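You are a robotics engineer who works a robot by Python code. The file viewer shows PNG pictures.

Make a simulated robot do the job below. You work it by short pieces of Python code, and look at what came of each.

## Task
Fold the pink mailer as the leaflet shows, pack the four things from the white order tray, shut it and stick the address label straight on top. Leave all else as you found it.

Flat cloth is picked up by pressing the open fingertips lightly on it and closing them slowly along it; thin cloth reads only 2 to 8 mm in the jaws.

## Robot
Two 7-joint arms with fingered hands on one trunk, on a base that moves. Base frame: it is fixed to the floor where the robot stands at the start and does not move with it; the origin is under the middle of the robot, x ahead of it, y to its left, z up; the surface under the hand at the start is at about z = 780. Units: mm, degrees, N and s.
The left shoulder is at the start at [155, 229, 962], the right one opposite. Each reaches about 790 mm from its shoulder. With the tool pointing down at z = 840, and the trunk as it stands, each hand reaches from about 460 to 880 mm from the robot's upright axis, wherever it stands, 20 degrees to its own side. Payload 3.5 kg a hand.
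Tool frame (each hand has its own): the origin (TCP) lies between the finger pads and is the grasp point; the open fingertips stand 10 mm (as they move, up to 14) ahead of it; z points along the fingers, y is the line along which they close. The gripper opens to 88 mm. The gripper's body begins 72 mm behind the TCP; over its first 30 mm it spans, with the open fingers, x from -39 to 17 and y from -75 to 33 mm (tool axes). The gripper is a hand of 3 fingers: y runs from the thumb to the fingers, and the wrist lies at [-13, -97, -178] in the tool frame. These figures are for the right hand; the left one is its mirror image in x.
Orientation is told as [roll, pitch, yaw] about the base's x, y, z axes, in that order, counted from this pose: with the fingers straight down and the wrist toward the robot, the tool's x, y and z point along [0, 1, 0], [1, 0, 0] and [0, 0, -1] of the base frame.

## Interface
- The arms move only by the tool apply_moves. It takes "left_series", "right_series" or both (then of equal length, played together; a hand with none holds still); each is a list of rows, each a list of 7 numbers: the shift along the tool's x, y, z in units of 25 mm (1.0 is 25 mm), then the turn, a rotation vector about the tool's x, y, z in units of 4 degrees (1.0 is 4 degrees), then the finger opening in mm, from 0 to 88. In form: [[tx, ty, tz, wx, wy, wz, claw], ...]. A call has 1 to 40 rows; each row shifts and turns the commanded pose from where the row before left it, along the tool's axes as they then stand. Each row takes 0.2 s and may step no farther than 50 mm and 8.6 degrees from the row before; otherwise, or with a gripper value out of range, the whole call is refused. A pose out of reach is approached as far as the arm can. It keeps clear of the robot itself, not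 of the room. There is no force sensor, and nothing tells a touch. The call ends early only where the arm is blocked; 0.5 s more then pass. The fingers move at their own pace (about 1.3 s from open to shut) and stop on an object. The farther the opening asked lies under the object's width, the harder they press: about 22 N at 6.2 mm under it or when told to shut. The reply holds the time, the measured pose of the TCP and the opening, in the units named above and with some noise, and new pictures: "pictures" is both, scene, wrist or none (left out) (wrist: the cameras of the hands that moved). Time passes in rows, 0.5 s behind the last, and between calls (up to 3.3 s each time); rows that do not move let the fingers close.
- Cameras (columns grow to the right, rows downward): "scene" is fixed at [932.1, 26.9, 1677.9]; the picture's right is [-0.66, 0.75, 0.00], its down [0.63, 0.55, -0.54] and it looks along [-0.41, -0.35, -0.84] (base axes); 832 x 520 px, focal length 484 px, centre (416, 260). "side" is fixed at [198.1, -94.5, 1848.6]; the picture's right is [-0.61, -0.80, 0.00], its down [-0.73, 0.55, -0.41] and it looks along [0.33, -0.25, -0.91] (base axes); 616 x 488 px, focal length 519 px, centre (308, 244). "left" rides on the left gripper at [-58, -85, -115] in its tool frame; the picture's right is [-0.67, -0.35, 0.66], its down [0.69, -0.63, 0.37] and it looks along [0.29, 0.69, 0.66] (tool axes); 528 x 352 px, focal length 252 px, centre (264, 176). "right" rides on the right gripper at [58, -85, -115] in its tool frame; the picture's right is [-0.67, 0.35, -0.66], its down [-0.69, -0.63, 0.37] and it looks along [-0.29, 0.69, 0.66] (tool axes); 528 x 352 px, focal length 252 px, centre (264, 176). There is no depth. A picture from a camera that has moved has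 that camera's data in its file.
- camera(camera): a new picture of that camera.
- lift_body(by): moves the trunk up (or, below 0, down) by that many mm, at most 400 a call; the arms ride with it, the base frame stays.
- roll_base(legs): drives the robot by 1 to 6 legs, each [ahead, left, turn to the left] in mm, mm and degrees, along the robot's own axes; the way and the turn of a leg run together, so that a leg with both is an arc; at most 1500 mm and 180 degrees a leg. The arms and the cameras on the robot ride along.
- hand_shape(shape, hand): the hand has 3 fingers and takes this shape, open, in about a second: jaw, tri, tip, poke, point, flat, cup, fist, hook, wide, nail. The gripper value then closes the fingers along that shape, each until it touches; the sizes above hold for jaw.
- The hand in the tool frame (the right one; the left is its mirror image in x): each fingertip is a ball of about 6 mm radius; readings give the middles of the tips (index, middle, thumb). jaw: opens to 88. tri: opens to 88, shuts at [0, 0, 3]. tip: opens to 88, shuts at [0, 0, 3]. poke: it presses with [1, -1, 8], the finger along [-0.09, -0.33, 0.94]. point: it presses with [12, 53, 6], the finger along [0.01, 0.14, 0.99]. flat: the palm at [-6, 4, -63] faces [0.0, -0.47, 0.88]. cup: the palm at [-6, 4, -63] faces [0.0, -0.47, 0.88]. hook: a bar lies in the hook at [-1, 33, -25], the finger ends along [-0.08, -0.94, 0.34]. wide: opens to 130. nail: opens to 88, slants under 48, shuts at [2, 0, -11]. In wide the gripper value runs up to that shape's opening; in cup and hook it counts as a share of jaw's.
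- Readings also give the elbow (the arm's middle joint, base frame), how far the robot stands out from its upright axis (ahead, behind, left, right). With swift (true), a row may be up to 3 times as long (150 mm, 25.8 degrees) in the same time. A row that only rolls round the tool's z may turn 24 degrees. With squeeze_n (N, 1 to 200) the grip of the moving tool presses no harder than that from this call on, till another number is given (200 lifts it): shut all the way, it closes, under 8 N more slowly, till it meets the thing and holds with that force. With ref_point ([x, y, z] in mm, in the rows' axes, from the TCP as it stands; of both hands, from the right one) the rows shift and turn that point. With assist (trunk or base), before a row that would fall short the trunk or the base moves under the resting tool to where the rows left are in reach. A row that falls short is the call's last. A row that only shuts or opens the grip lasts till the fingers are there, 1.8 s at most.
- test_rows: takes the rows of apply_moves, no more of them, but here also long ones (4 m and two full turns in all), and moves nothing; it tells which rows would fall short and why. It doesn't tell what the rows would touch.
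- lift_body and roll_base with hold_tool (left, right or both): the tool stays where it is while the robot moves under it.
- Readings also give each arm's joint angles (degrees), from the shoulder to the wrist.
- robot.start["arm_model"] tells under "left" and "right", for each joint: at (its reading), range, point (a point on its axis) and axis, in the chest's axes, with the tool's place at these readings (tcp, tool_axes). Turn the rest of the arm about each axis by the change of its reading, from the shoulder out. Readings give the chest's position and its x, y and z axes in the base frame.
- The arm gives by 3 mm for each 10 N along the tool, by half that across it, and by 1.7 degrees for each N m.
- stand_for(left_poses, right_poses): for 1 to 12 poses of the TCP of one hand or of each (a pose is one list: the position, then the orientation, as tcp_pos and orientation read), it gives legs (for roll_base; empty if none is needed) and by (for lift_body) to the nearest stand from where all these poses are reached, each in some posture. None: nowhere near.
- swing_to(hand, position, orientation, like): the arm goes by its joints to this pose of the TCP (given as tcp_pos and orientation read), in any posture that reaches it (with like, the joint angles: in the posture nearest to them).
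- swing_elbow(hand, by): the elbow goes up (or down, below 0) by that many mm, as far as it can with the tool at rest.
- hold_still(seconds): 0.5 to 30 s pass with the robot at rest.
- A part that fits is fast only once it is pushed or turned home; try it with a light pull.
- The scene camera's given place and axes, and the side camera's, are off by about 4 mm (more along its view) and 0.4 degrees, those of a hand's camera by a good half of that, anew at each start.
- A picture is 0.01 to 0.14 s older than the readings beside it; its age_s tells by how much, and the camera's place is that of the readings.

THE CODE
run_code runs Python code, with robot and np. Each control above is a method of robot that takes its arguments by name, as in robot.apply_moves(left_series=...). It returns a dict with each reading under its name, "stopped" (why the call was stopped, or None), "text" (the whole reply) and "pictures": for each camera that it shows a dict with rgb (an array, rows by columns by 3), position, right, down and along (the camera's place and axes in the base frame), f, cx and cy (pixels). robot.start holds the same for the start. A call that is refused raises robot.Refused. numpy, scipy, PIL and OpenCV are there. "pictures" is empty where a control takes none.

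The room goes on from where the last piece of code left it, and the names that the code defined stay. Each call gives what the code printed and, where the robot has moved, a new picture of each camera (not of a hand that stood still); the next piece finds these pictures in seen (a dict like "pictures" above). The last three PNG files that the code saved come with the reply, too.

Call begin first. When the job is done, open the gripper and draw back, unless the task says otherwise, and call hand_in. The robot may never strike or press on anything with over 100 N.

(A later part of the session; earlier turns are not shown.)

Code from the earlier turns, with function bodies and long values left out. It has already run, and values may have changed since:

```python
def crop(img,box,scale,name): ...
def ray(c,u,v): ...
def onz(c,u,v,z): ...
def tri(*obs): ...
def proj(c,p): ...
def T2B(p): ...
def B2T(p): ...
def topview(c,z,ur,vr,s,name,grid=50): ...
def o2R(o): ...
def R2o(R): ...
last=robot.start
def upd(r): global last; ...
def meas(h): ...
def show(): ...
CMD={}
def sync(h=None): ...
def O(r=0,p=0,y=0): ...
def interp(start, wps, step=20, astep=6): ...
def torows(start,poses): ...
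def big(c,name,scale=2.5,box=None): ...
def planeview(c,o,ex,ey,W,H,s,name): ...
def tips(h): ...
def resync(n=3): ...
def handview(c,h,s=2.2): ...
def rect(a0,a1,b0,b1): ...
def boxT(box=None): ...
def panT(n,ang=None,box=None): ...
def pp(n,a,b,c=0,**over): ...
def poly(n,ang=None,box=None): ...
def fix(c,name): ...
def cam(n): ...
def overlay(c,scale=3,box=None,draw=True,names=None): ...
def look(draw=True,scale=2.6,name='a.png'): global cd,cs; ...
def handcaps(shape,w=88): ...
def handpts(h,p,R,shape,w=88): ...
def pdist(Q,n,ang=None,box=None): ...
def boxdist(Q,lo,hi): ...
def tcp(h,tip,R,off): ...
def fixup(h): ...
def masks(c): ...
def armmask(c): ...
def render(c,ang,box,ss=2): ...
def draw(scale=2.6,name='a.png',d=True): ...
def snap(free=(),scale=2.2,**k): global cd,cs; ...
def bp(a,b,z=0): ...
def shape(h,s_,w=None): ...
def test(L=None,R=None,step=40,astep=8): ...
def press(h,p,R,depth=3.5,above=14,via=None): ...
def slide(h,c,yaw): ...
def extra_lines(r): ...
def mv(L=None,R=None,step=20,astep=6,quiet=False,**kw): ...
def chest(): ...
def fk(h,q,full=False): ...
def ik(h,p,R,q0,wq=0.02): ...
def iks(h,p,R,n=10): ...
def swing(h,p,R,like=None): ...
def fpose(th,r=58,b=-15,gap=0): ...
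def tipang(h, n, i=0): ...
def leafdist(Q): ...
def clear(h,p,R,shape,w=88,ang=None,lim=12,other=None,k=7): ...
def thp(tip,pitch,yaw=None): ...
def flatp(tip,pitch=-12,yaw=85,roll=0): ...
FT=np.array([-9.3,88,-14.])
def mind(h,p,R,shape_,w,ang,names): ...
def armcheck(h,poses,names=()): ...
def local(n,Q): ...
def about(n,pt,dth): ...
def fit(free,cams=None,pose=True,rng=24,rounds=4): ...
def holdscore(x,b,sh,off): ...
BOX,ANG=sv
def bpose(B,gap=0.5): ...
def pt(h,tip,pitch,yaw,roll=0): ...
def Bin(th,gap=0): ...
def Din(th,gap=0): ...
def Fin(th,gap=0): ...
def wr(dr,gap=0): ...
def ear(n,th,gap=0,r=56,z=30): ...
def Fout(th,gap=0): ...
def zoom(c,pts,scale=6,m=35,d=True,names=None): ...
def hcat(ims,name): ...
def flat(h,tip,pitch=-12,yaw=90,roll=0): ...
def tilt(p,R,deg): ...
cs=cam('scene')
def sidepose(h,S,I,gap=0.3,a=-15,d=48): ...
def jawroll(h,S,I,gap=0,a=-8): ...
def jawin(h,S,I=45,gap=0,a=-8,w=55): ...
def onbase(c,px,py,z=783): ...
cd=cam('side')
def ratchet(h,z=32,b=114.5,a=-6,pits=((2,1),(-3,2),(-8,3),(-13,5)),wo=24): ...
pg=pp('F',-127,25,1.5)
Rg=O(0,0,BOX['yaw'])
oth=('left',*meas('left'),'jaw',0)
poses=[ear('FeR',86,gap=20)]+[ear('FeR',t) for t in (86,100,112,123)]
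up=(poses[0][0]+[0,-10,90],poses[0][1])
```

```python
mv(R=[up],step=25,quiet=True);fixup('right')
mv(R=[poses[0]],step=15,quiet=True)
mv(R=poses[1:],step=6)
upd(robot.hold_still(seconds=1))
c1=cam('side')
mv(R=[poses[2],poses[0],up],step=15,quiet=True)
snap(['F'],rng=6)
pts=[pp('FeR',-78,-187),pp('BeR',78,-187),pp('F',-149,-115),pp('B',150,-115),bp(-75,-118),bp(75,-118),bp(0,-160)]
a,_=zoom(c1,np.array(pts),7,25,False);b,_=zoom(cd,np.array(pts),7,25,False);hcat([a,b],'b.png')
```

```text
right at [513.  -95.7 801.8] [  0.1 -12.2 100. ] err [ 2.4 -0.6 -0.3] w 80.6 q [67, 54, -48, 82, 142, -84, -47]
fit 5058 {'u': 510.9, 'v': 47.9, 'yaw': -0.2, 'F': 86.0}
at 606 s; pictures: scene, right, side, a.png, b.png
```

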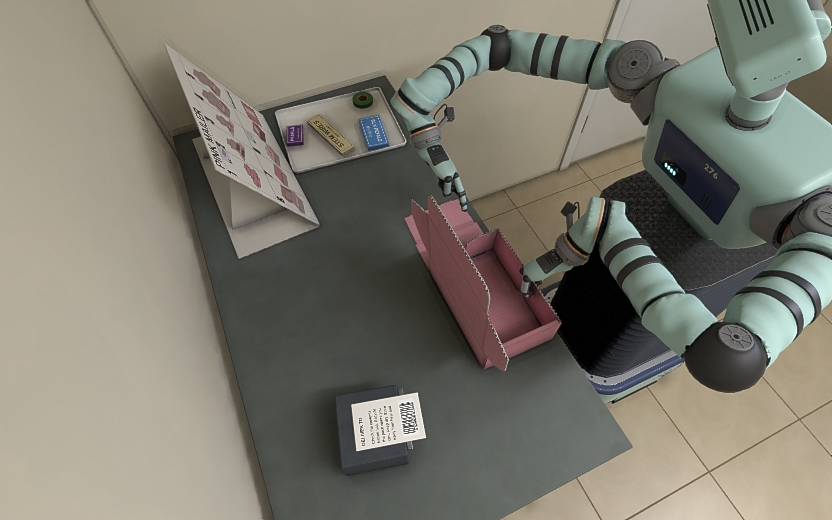

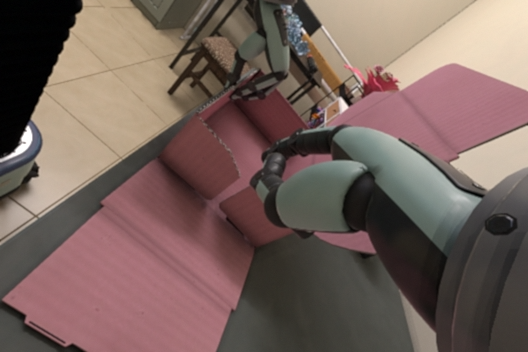

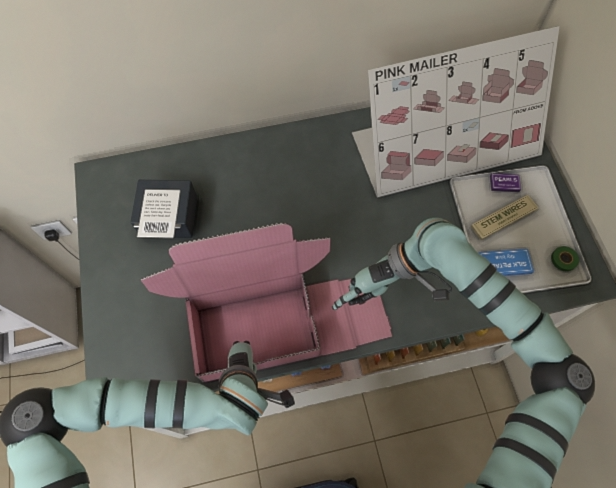

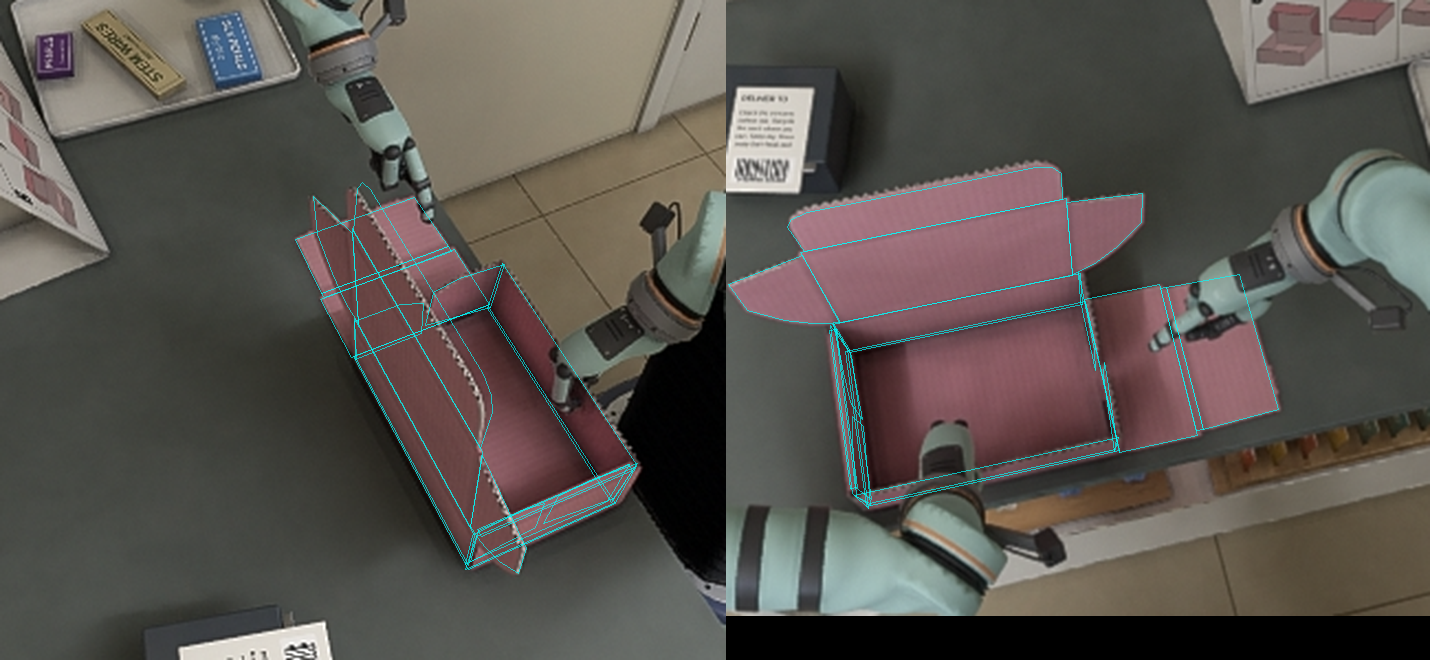

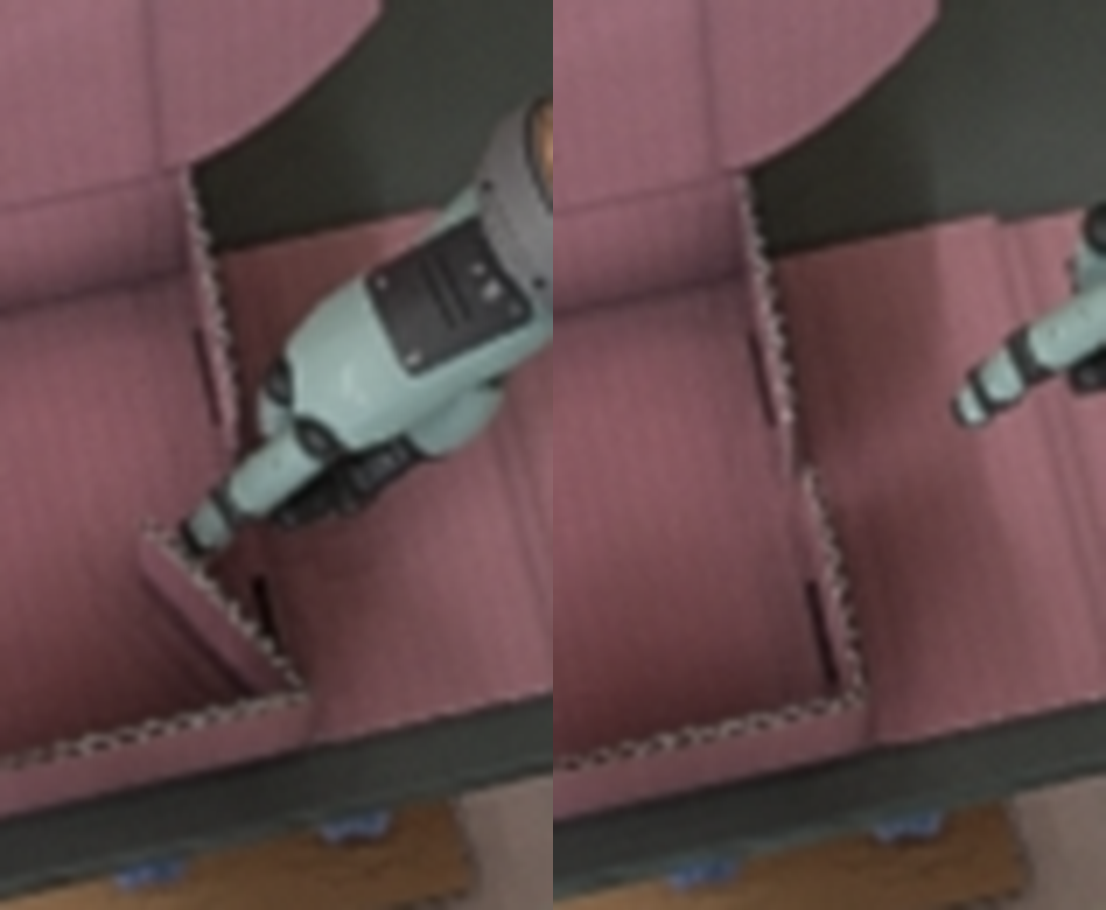

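```python
ANG['FeR']=89;ANG['BeR']=91
p,R,w=CMD['right']
mv(R=[(p+[0,-60,20],R)],quiet=True)
shape('right','flat')
q0=flat('right',bp(-30,-297,60));q1=flat('right',bp(-30,-297,4.5));q2=flat('right',bp(-30,-250,4.5))
for q in (q0,q1,q2): print(q[0].round(),clear('right',*q,'flat',88,lim=25))
test(R=[q0,q1,q2]);armcheck('right',[q0,q1,q2])
print(FT)
```

```text
[ 470. -332.  811.] 
[ 470. -332.  756.] table/mid2:-0.4 tray/flange:3.4 table/idx2:4.2 table/mid1:9.2 table/idx1:13.0 table/thb2:16.4 tray/cam:16.7
[ 471. -285.  756.] IR/mid2:-2.9 table/mid2:-0.4 IR/idx2:1.7 table/idx2:4.2 IR/mid1:6.7 table/mid1:9.2 IR/idx1:10.5
8 rows: ['every row is in reach']
right keep worst (21, 'tray', 1) elbow z [991, 961, 956]
right mid worst (21, 'tray', 1) elbow z [969, 925, 909]
[ -9.3  88.  -14. ]
at 608 s; pictures: scene, right, side
```

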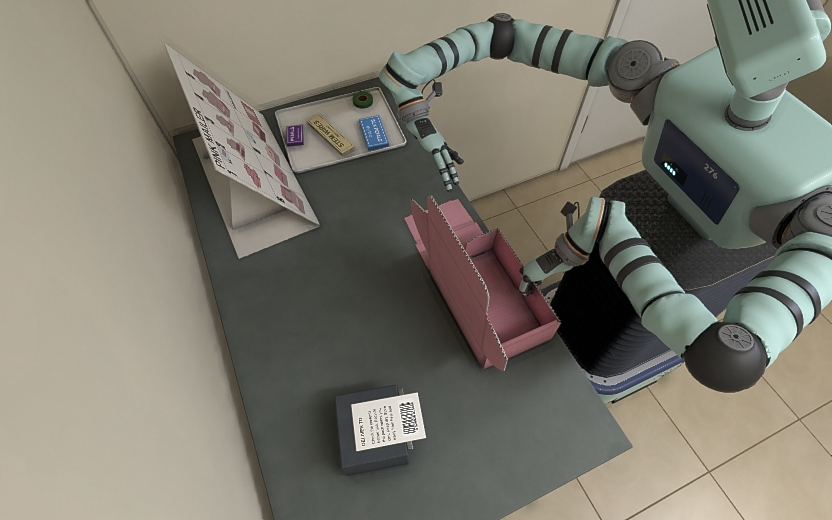

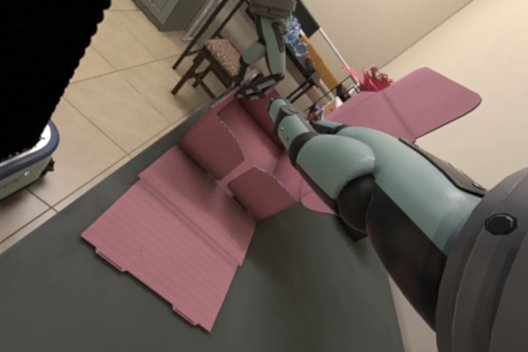

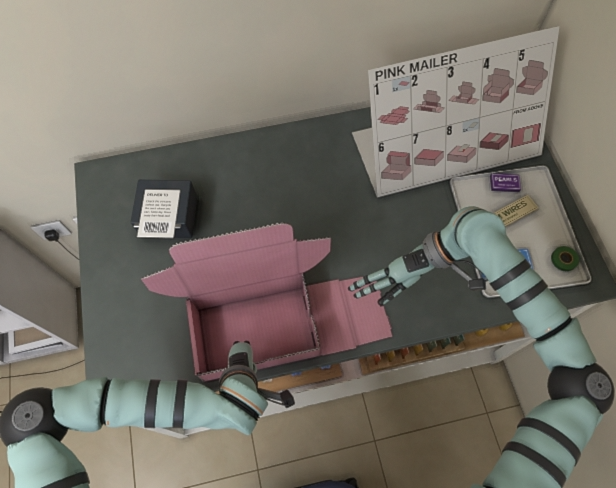

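```python
q0=flat('right',bp(-30,-297,60),-9);q1=flat('right',bp(-30,-297,5.5),-9);q2=flat('right',bp(-30,-250,4.8))
mv(R=[q0],quiet=True);fixup('right')
mv(R=[q1],step=10)
print(tips('right').round(1))
pg,Rg,_=CMD['left']
mv(L=[tilt(pg,Rg,d) for d in (4,8,11,14)],step=6,astep=2)
```

```text
right at [ 469.8 -332.6  761. ] [ 0.2 -8.9 89.8] err [-0.6  1.1  0.1] w 0.0 q [46, 75, -36, 74, 156, -94, -65]
[[ 459.6 -255.4  796.5]
 [ 479.5 -247.2  789.6]
 [ 436.2 -291.6  807.3]]
left at [452.7  73.  868.3] [ 0.2 14.3  0.8] err [-3.3  1.7  0.4] w 0.0 q [105, 45, -79, 112, 103, -102, 124]
at 614 s; pictures: scene, right, left, side
```

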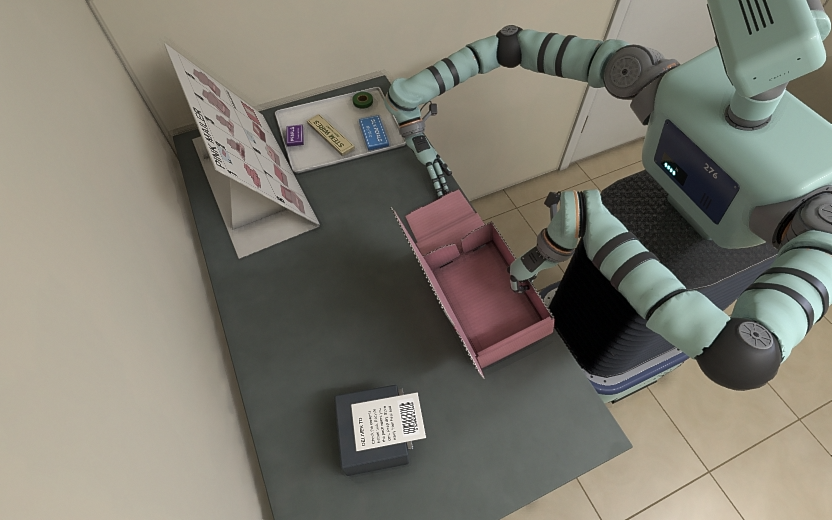

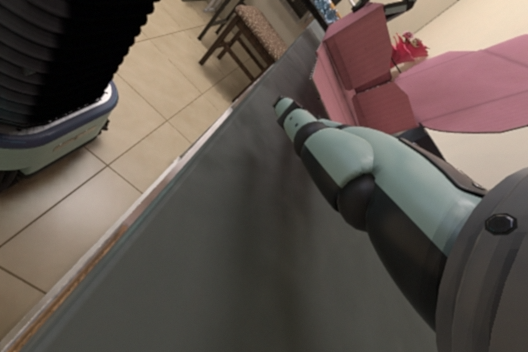

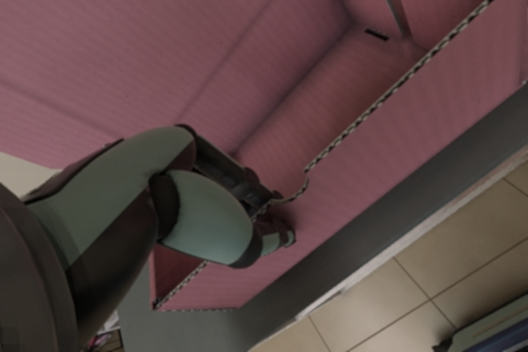

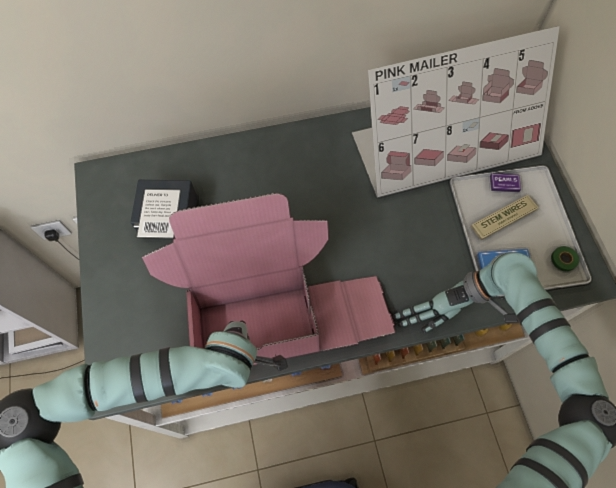

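```python
mv(R=[q2],step=8)
c1=cam('side')
mv(L=[tilt(pg,Rg,d) for d in (11,8,4,0.5)],step=6,astep=2)
mv(L=[(None,None,30)],squeeze_n=200,quiet=True)
ANG['SR']=3;ANG['IR']=3
snap(['F','SR','IR'],rng=10)
```

```text
right at [ 470.4 -282.7  754.9] [ -0.2 -11.9  89.9] err [-0.2  2.5 -0.9] w 0.0 q [44, 72, -36, 80, 152, -87, -63]
left at [436.5  71.3 836.7] [0.3 0.8 0.3] err [-2.6  0.1  1.8] w 0.0 q [103, 43, -86, 123, 86, -106, 141]
fit 5315 {'u': 509.6, 'v': 45.2, 'yaw': -1.9, 'F': 85.7, 'SR': 13.2, 'IR': 0.3}
at 619 s; pictures: scene, right, left, side, a.png
```

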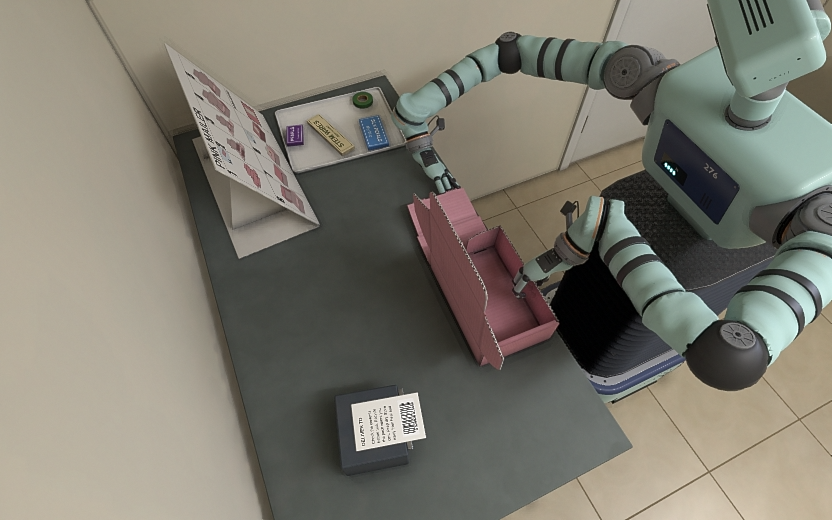

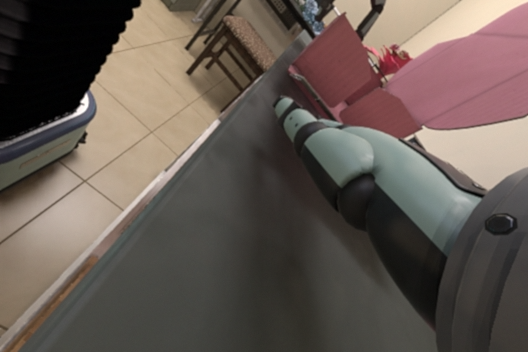

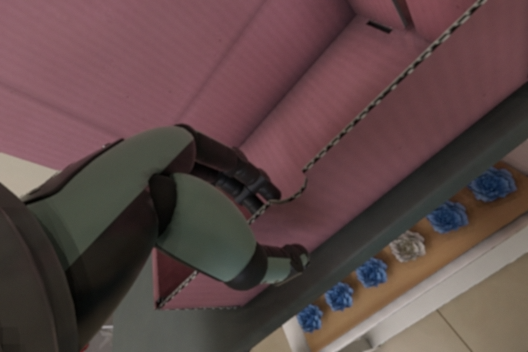

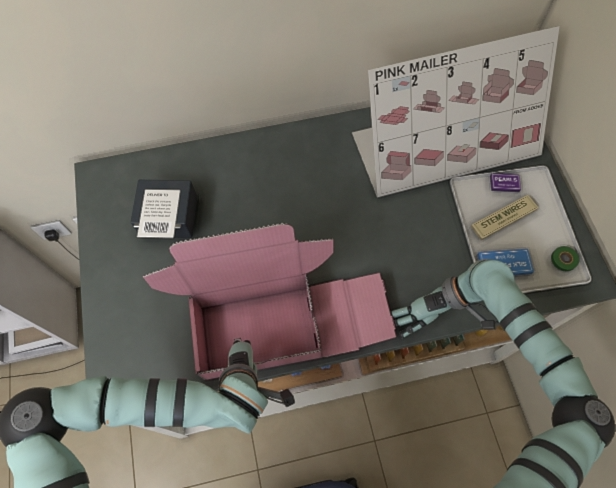

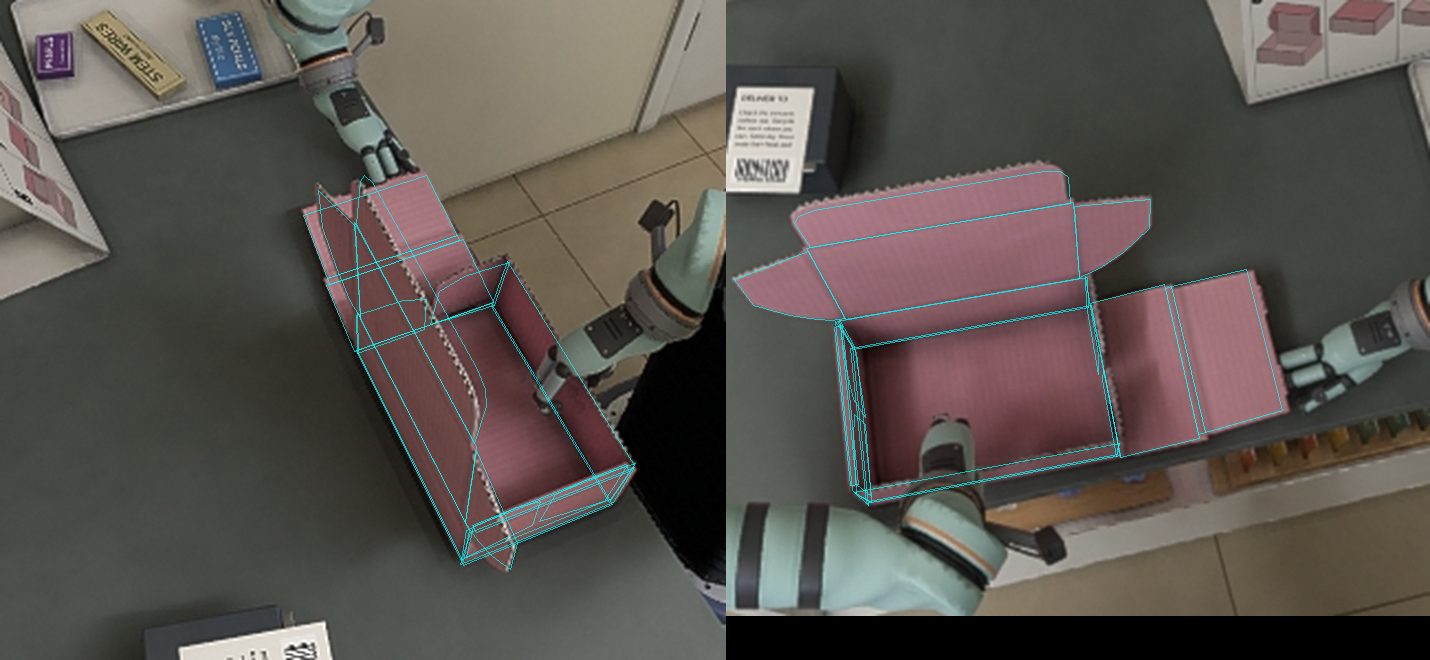

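```python
p,R,w=CMD['left']
Rp=O(0,0.5,-84+BOX['yaw']);pp_=bp(0,35,9.5)
for dz in (0,14,60,120): print(dz,clear('left',pp_+[0,0,dz],Rp,'jaw',50,lim=15))
via=[(p+[0,0,85],R,30),(bp(-30,45,140),O(0,0,-50),50),(pp_+[0,0,110],Rp,50)]
for q in via: print(clear('left',q[0],q[1],'jaw',q[2],lim=15))
test(L=via+[(pp_,Rp)]);armcheck('left',[q[:2] for q in via]+[(pp_,Rp)],names=['lid','DL','tuck'])
```

```text
0 base/mid2:0.2 base/idx2:0.7 base/thb2:1.8 table/mid2:2.7 table/idx2:3.2 table/thb2:4.3 base/idx1:12.7
14 base/mid2:14.2 base/idx2:14.7
60 
120 



18 rows: ['every row is in reach']
left keep worst (32, 'DL', 3) elbow z [1135, 1050, 1001, 937]
left mid worst (32, 'DL', 3) elbow z [1146, 1055, 1000, 932]
at 619 s; pictures: scene, side
```

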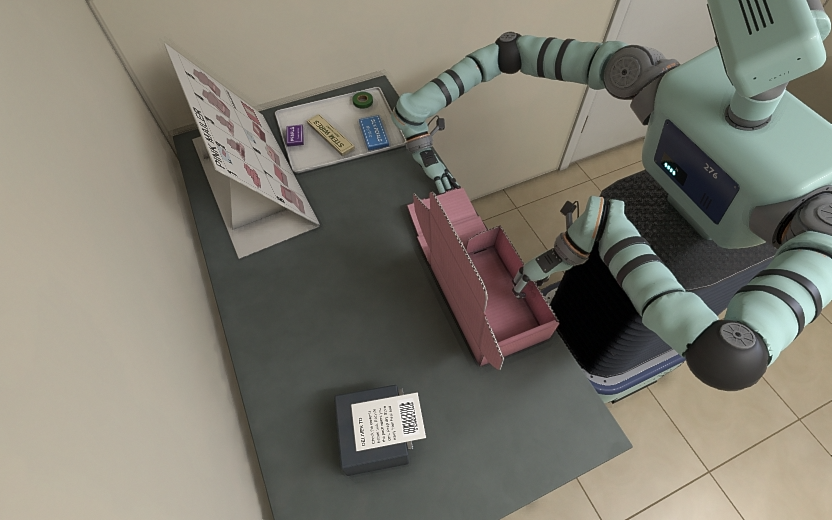

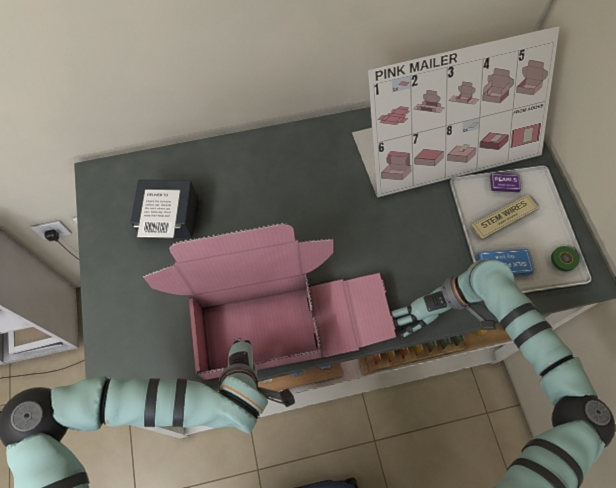

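```python
mv(L=via[:1],step=15,quiet=True)
press('left',pp_,Rp,depth=4.5,above=18,via=via[1:])
snap(['F','SR','IR'],rng=10)
print(local('IR',tips('right')).round(1))
```

```text
left at [511.2  80.8 792.9] [  0.3   0.  -85.7] err [0.4 0.6 4.9] w 49.7 q [75, 42, -55, 90, 110, -74, -12]
 tips z [789.8 789.8 791.2] [[-5.2, 30.9, 3.1], [8.5, 31.7, 3.1], [0.7, -32.3, 1.7]]
fit 5220 {'u': 510.3, 'v': 41.2, 'yaw': -2.2, 'F': 87.0, 'SR': 11.0, 'IR': 0.8}
[[ -41.8 -250.2  -14.1]
 [ -22.5 -239.8  -17.3]
 [ -63.9 -288.8  -13.9]]
at 627 s; pictures: scene, left, side, a.png
```

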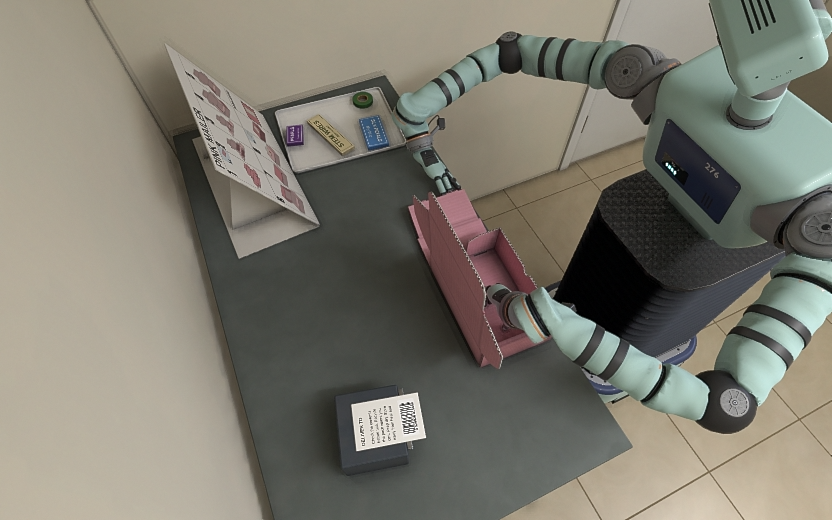

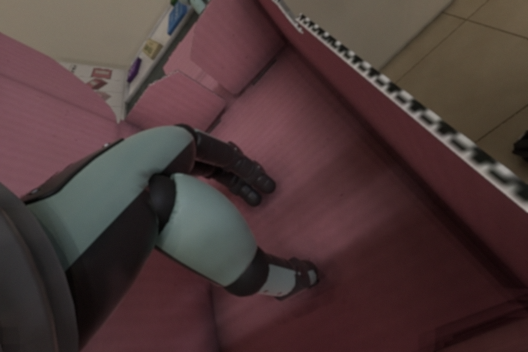

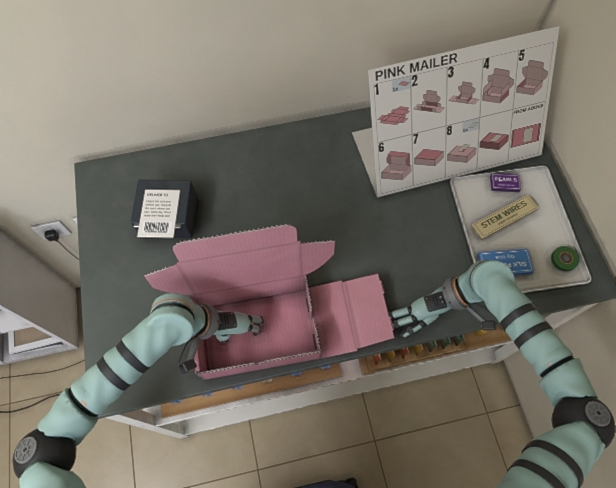

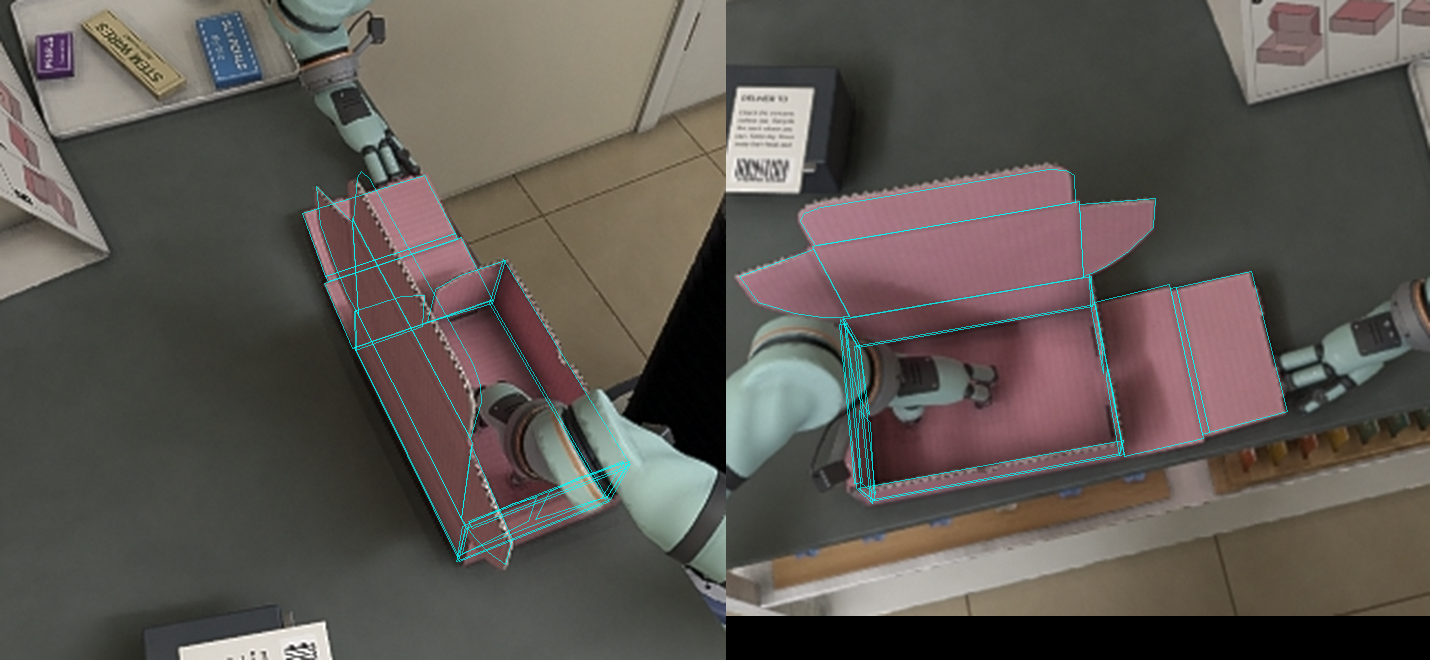

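```python
BOX['c'][1]=43.0
pts=[pp('IR',-72,-274),pp('IR',72,-274),pp('F',-149,-115),pp('B',150,-115),bp(-75,-60),bp(75,-60)]
b,_=zoom(cd,np.array(pts),7,15,True)
cl=cam('left');a=overlay(cl,2,(0,0,528,352),True)
hcat([a,b],'b.png')
oth=('left',*meas('left'),'jaw',50)
seq=[sidepose('right',S,min(12,.35*S)) for S in (24,32,40,48,56,64,72,80,86,90)]
seq2=[sidepose('right',90,I) for I in (16,22,28,34,40,46,52,56,60)]
for q in seq+seq2: print(q[3]['SR'],q[3]['IR'],q[0].round(),R2o(q[1]).round(),clear('right',q[0],q[1],'flat',88,ang=q[3],lim=6,other=oth,k=4))
test(R=[q[:2] for q in seq+seq2]);armcheck('right',seq+seq2,names=['DR','lid'])
```

```text
24 8.399999999999999 [ 471. -270.  806.] [  0. -15.  86.] IR/mid1:0.0 IR/mid2:0.5 IR/idx1:0.9 IR/idx2:1.4
32 11.2 [ 472. -256.  824.] [ -0. -16.  86.] IR/mid2:0.2 IR/mid1:3.1 IR/idx2:3.3 IR/idx1:5.6
40 12 [ 472. -243.  839.] [  0. -16.  86.] IR/mid2:0.1 IR/idx2:4.4 IR/mid1:5.3
48 12 [ 473. -229.  851.] [ -0. -15.  86.] IR/mid2:0.0 IR/idx2:5.1
56 12 [ 473. -214.  861.] [  0. -14.  86.] IR/mid2:-0.1 IR/idx2:5.7
64 12 [ 474. -199.  870.] [  0. -13.  86.] IR/mid2:0.3
72 12 [ 474. -182.  875.] [  0. -12.  86.] IR/mid2:0.1
80 12 [ 475. -164.  879.] [  0. -12.  86.] IR/mid2:-0.1
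86 12 [ 476. -152.  880.] [  0. -11.  86.] IR/mid2:0.2
90 12 [ 476. -143.  880.] [  0. -11.  86.] IR/mid2:0.1
90 16 [ 476. -137.  879.] [ 0. -9. 86.] IR/mid2:-0.2
90 22 [ 476. -129.  880.] [ 0. -5. 86.] IR/mid2:0.0
90 28 [ 477. -123.  880.] [ 0. -1. 86.] IR/mid2:0.2
90 34 [ 477. -117.  875.] [ 0.  1. 86.] IR/mid2:-0.1
90 40 [ 477. -112.  868.] [ 0.  3. 86.] IR/mid2:-0.0
90 46 [ 477. -110.  861.] [-0.  5. 86.] IR/mid2:0.1
90 52 [ 477. -109.  856.] [ 0.  8. 86.] IR/mid2:0.3 IR/idx2:5.8
90 56 [ 477. -110.  853.] [-0. 10. 86.] IR/mid2:0.1 IR/idx2:5.0
90 60 [ 477. -111.  849.] [ 0. 13. 86.] IR/mid2:-0.0 IR/idx2:4.2
20 rows: ['every row is in reach']
right keep worst (69, 'tray', 0) elbow z [987, 993, 999, 1004, 1008, 1011, 1012, 1012, 1011, 1011, 1012, 1018, 1024, 1025, 1023, 1023, 1026, 1027, 1029]
right mid worst (69, 'tray', 0) elbow z [955, 943, 941, 943, 947, 952, 955, 958, 960, 961, 964, 975, 986, 990, 991, 992, 997, 1001, 1005]
at 627 s; pictures: scene, side
```

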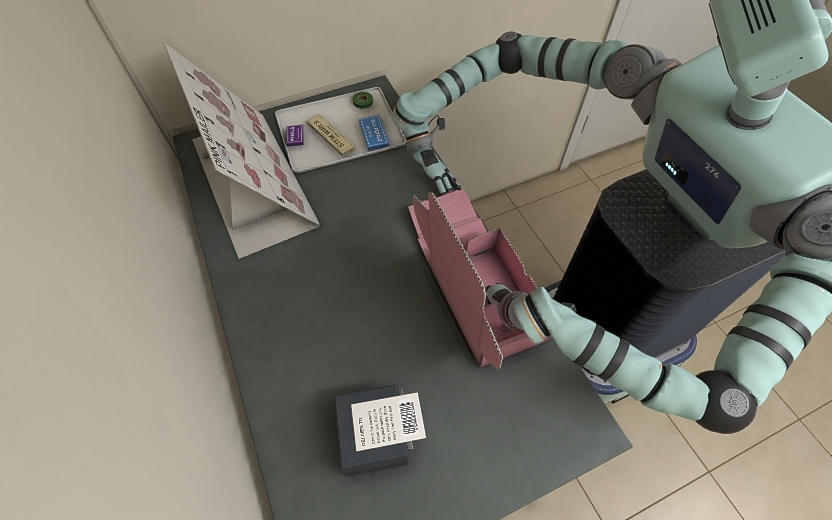

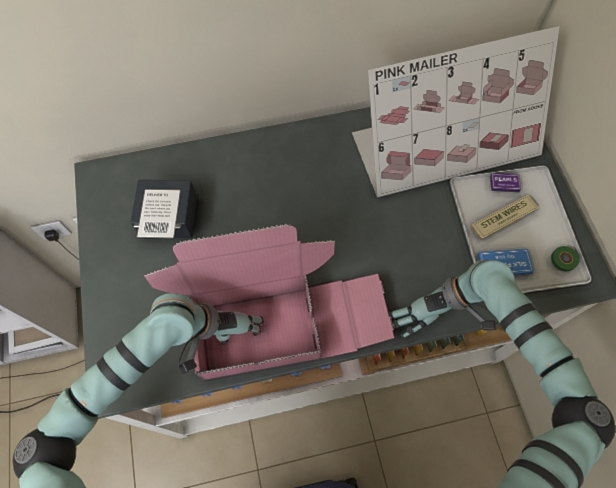

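View /tmp/b.png

```text
The path /tmp/b.png does not exist. Please provide a valid path.
```

```python
import os;print(os.getcwd())
p,R,w=CMD['right']
mv(R=[(p+[0,0,22],R)],step=6,quiet=True)
mv(R=[q[:2] for q in seq[:7]],step=8)
ANG.update(seq[6][3])
snap(['SR','PR','IR'],rng=12,pose=False)
```

```text
/workdir/runs/start0
right at [ 471.4 -180.   876.1] [ -0.3 -12.3  85.7] err [-3.   1.8  0.7] w 0.0 q [56, 76, -35, 101, 146, -77, -38]
fit 5188 {'SR': 76.4, 'PR': 7.5, 'IR': 10.1}
at 633 s; pictures: scene, right, left, side, a.png
```

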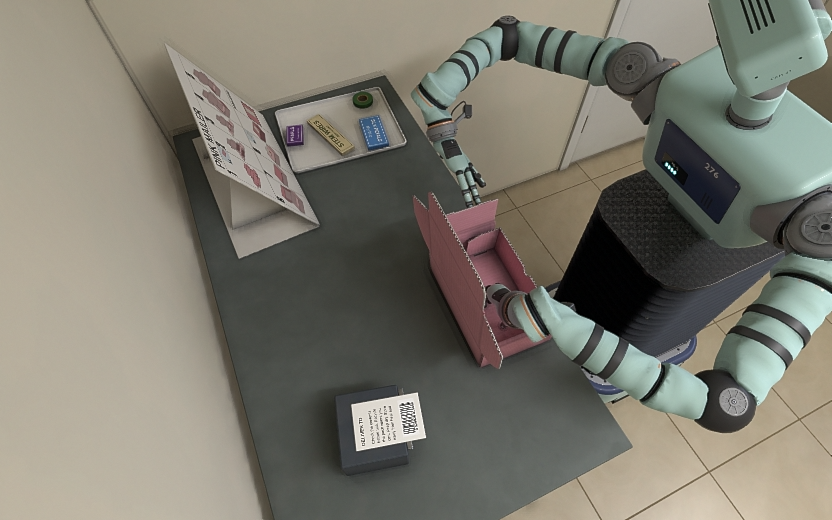

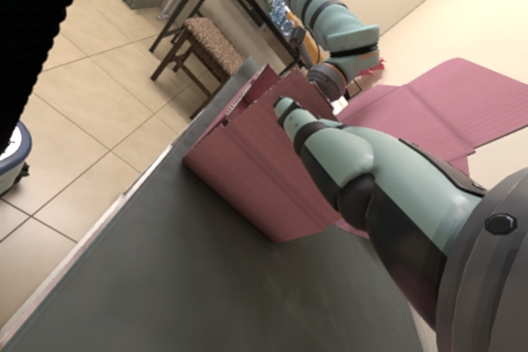

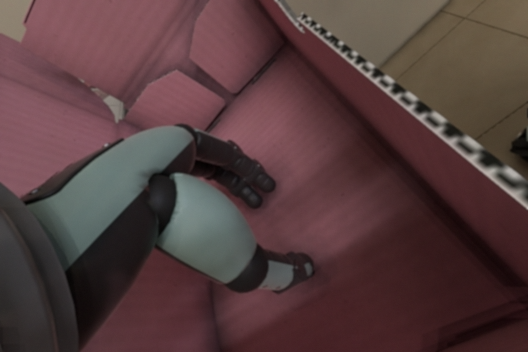

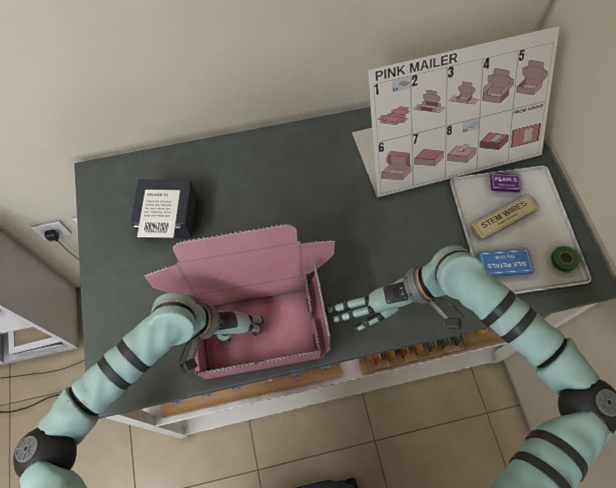

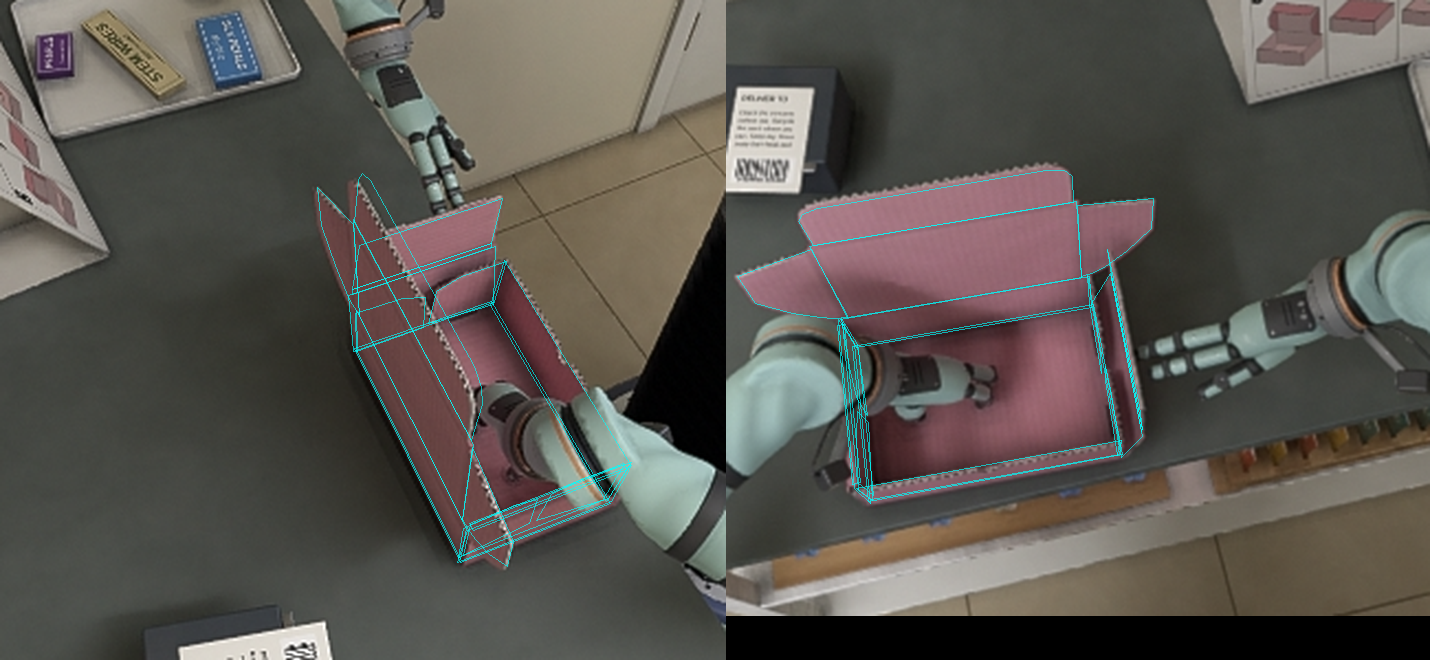

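```python
mv(R=[q[:2] for q in seq[7:]+seq2[:5]],step=6,astep=3)
ANG.update(seq2[4][3])
snap(['SR','PR','IR'],rng=12,pose=False)
print(last['left_fingertips'],(meas('left')[0]-CMD['left'][0]).round(1))
```

```text
right at [ 474.9 -110.2  869.4] [-0.1  2.  85.7] err [-2.   2.2  1.3] w 0.0 q [73, 67, -49, 105, 128, -80, -14]
fit 5395 {'SR': 86.0, 'PR': 34.0, 'IR': 40.0}
[[-5.2, 30.9, 3.1], [9.3, 28.9, 3.0], [-0.5, -26.6, 2.1]] [0.7 0.3 4.8]
at 637 s; pictures: scene, right, side, a.png
```

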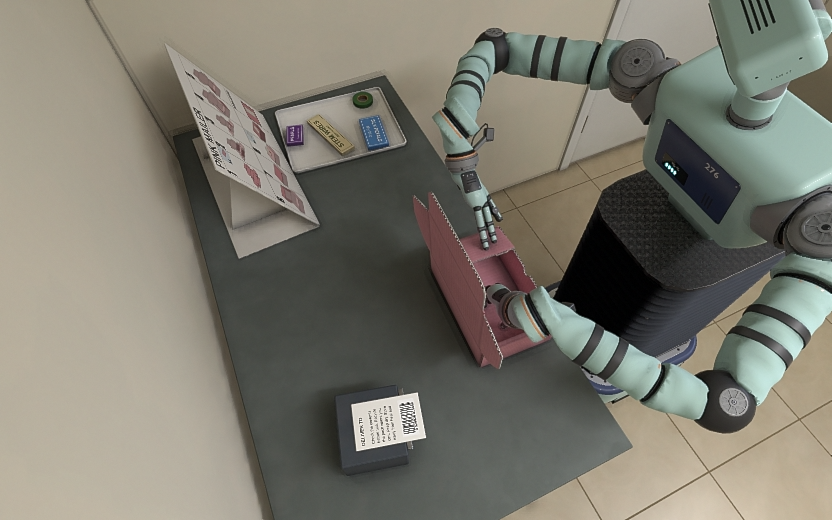

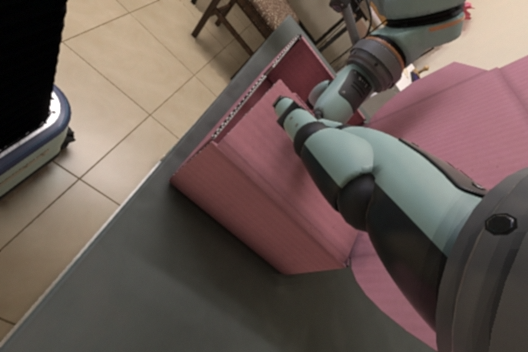

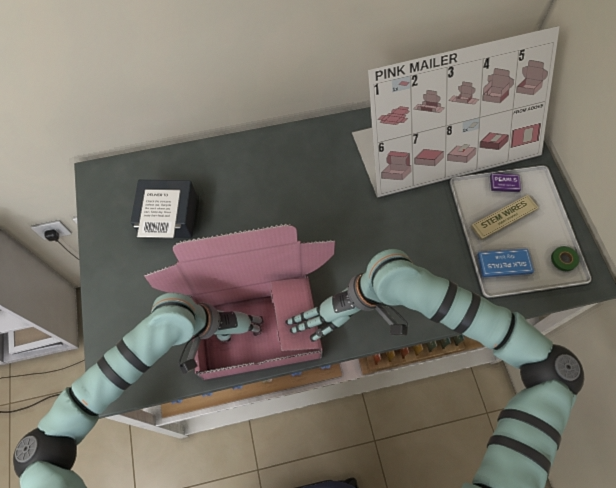

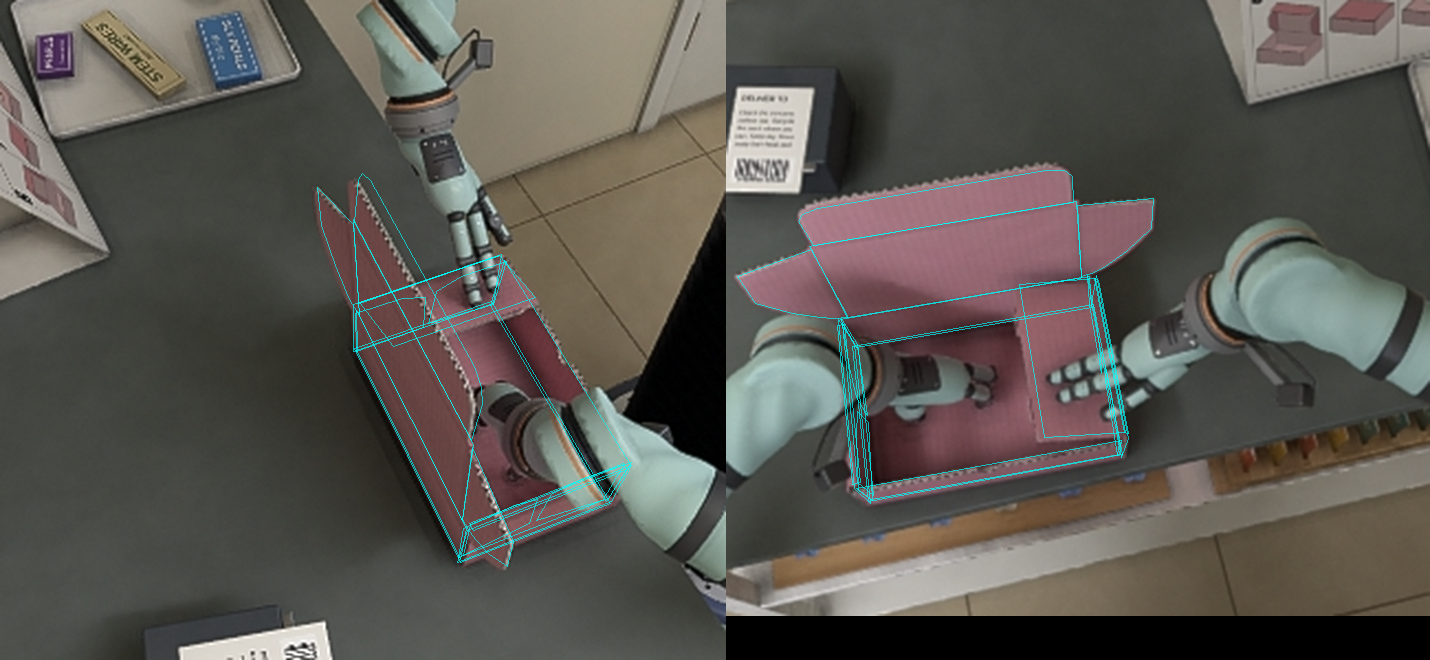

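```python
mv(R=[q[:2] for q in seq2[5:]],step=5,astep=2)
upd(robot.hold_still(seconds=10))
ANG.update(seq2[-1][3])
snap(['SR','PR','IR'],rng=8,pose=False)
print(last['left_fingertips'],(meas('left')[0]-CMD['left'][0]).round(1))
```

```text
right at [ 474.3 -107.5  849.9] [ 0.  12.  85.6] err [-2.6  3.6  0.6] w 0.0 q [78, 64, -56, 104, 123, -86, -5]
fit 5299 {'SR': 83.1, 'PR': 65.3, 'IR': 63.2}
[[-5.2, 30.9, 3.1], [9.3, 28.9, 3.0], [-0.5, -26.6, 2.1]] [0.7 0.4 4.8]
at 649 s; pictures: scene, right, side, a.png
```

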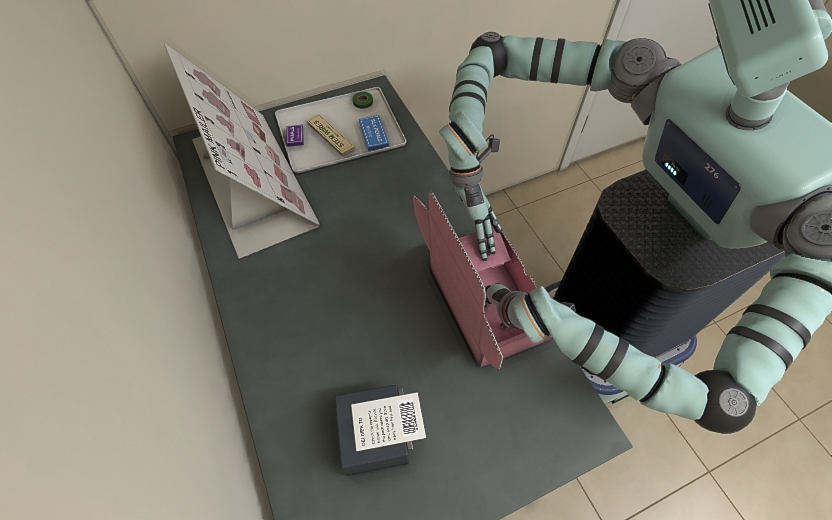

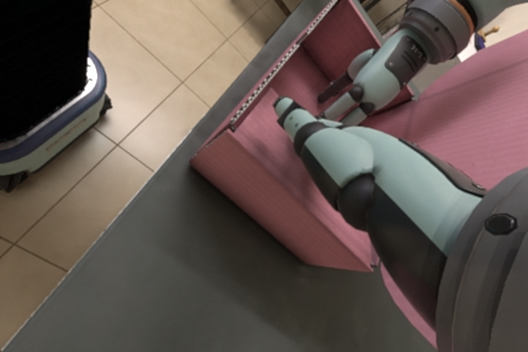

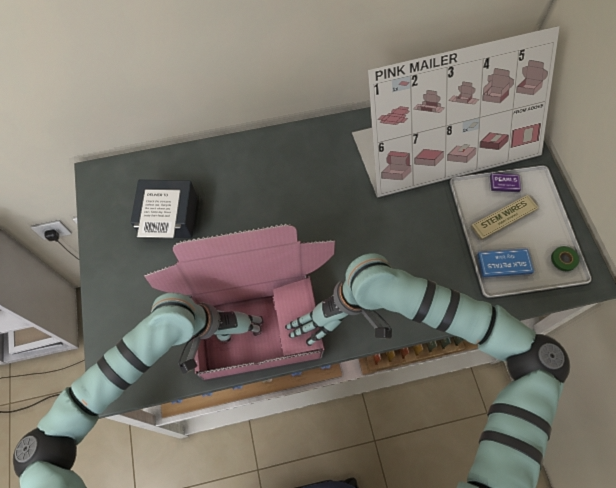

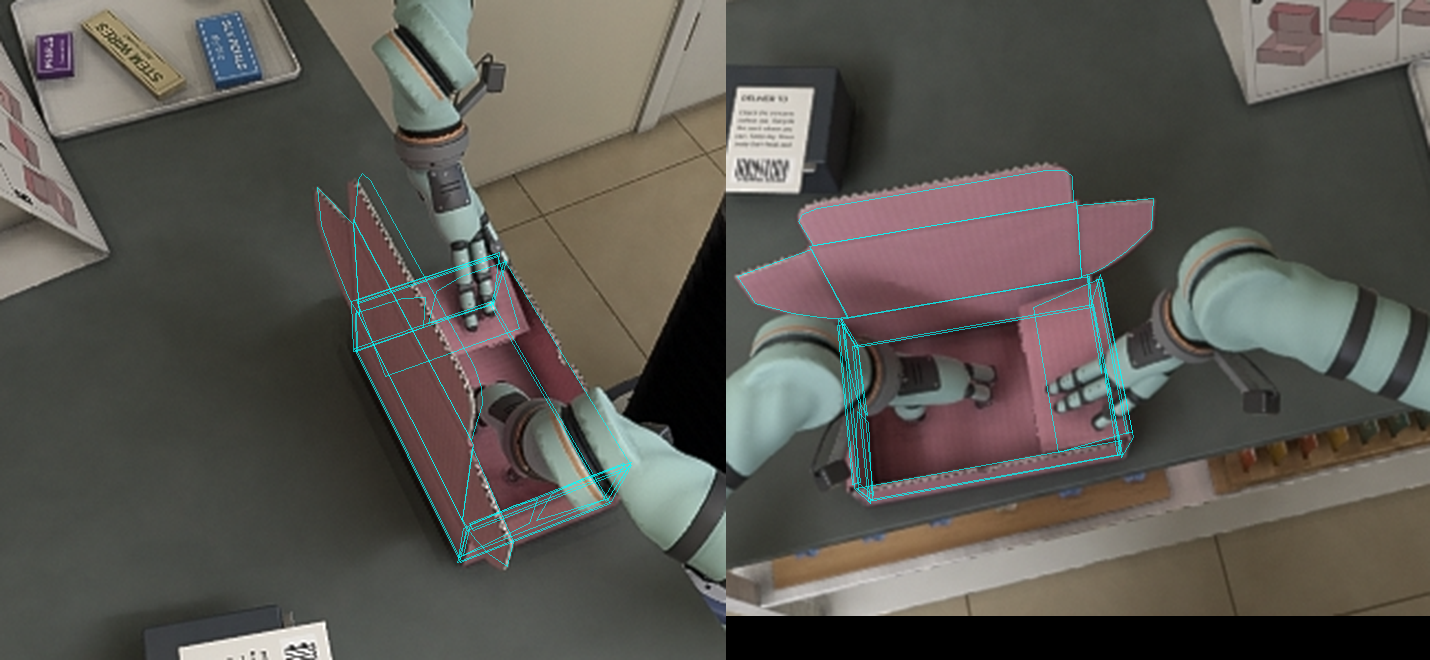

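```python
p,R,w=CMD['right']
back=[sidepose('right',S,I)[:2] for S,I in ((86,55),(78,48),(70,44),(62,38))]
mv(R=back,step=8,astep=3,quiet=True)
p,R,w=CMD['right']
mv(R=[(p+[0,-40,45],O(0,-20,88))],step=15,quiet=True)
shape('right','jaw',55)
ANG.update({'SR':66,'PR':45,'IR':45})
snap(['SR','PR','IR'],rng=12,pose=False)
pts=[pp('IR',-72,-274),pp('IR',72,-274),pp('F',-149,-115),pp('B',150,-115),pp('SR',-77,-194),pp('SR',77,-194)]
a,_=zoom(cs,np.array(pts),6,20,True);b,_=zoom(cd,np.array(pts),6,20,True);hcat([a,b],'z.png')
```

```text
fit 5361 {'SR': 61.5, 'PR': 40.0, 'IR': 44.0}
at 656 s; pictures: scene, right, side, a.png, z.png
```

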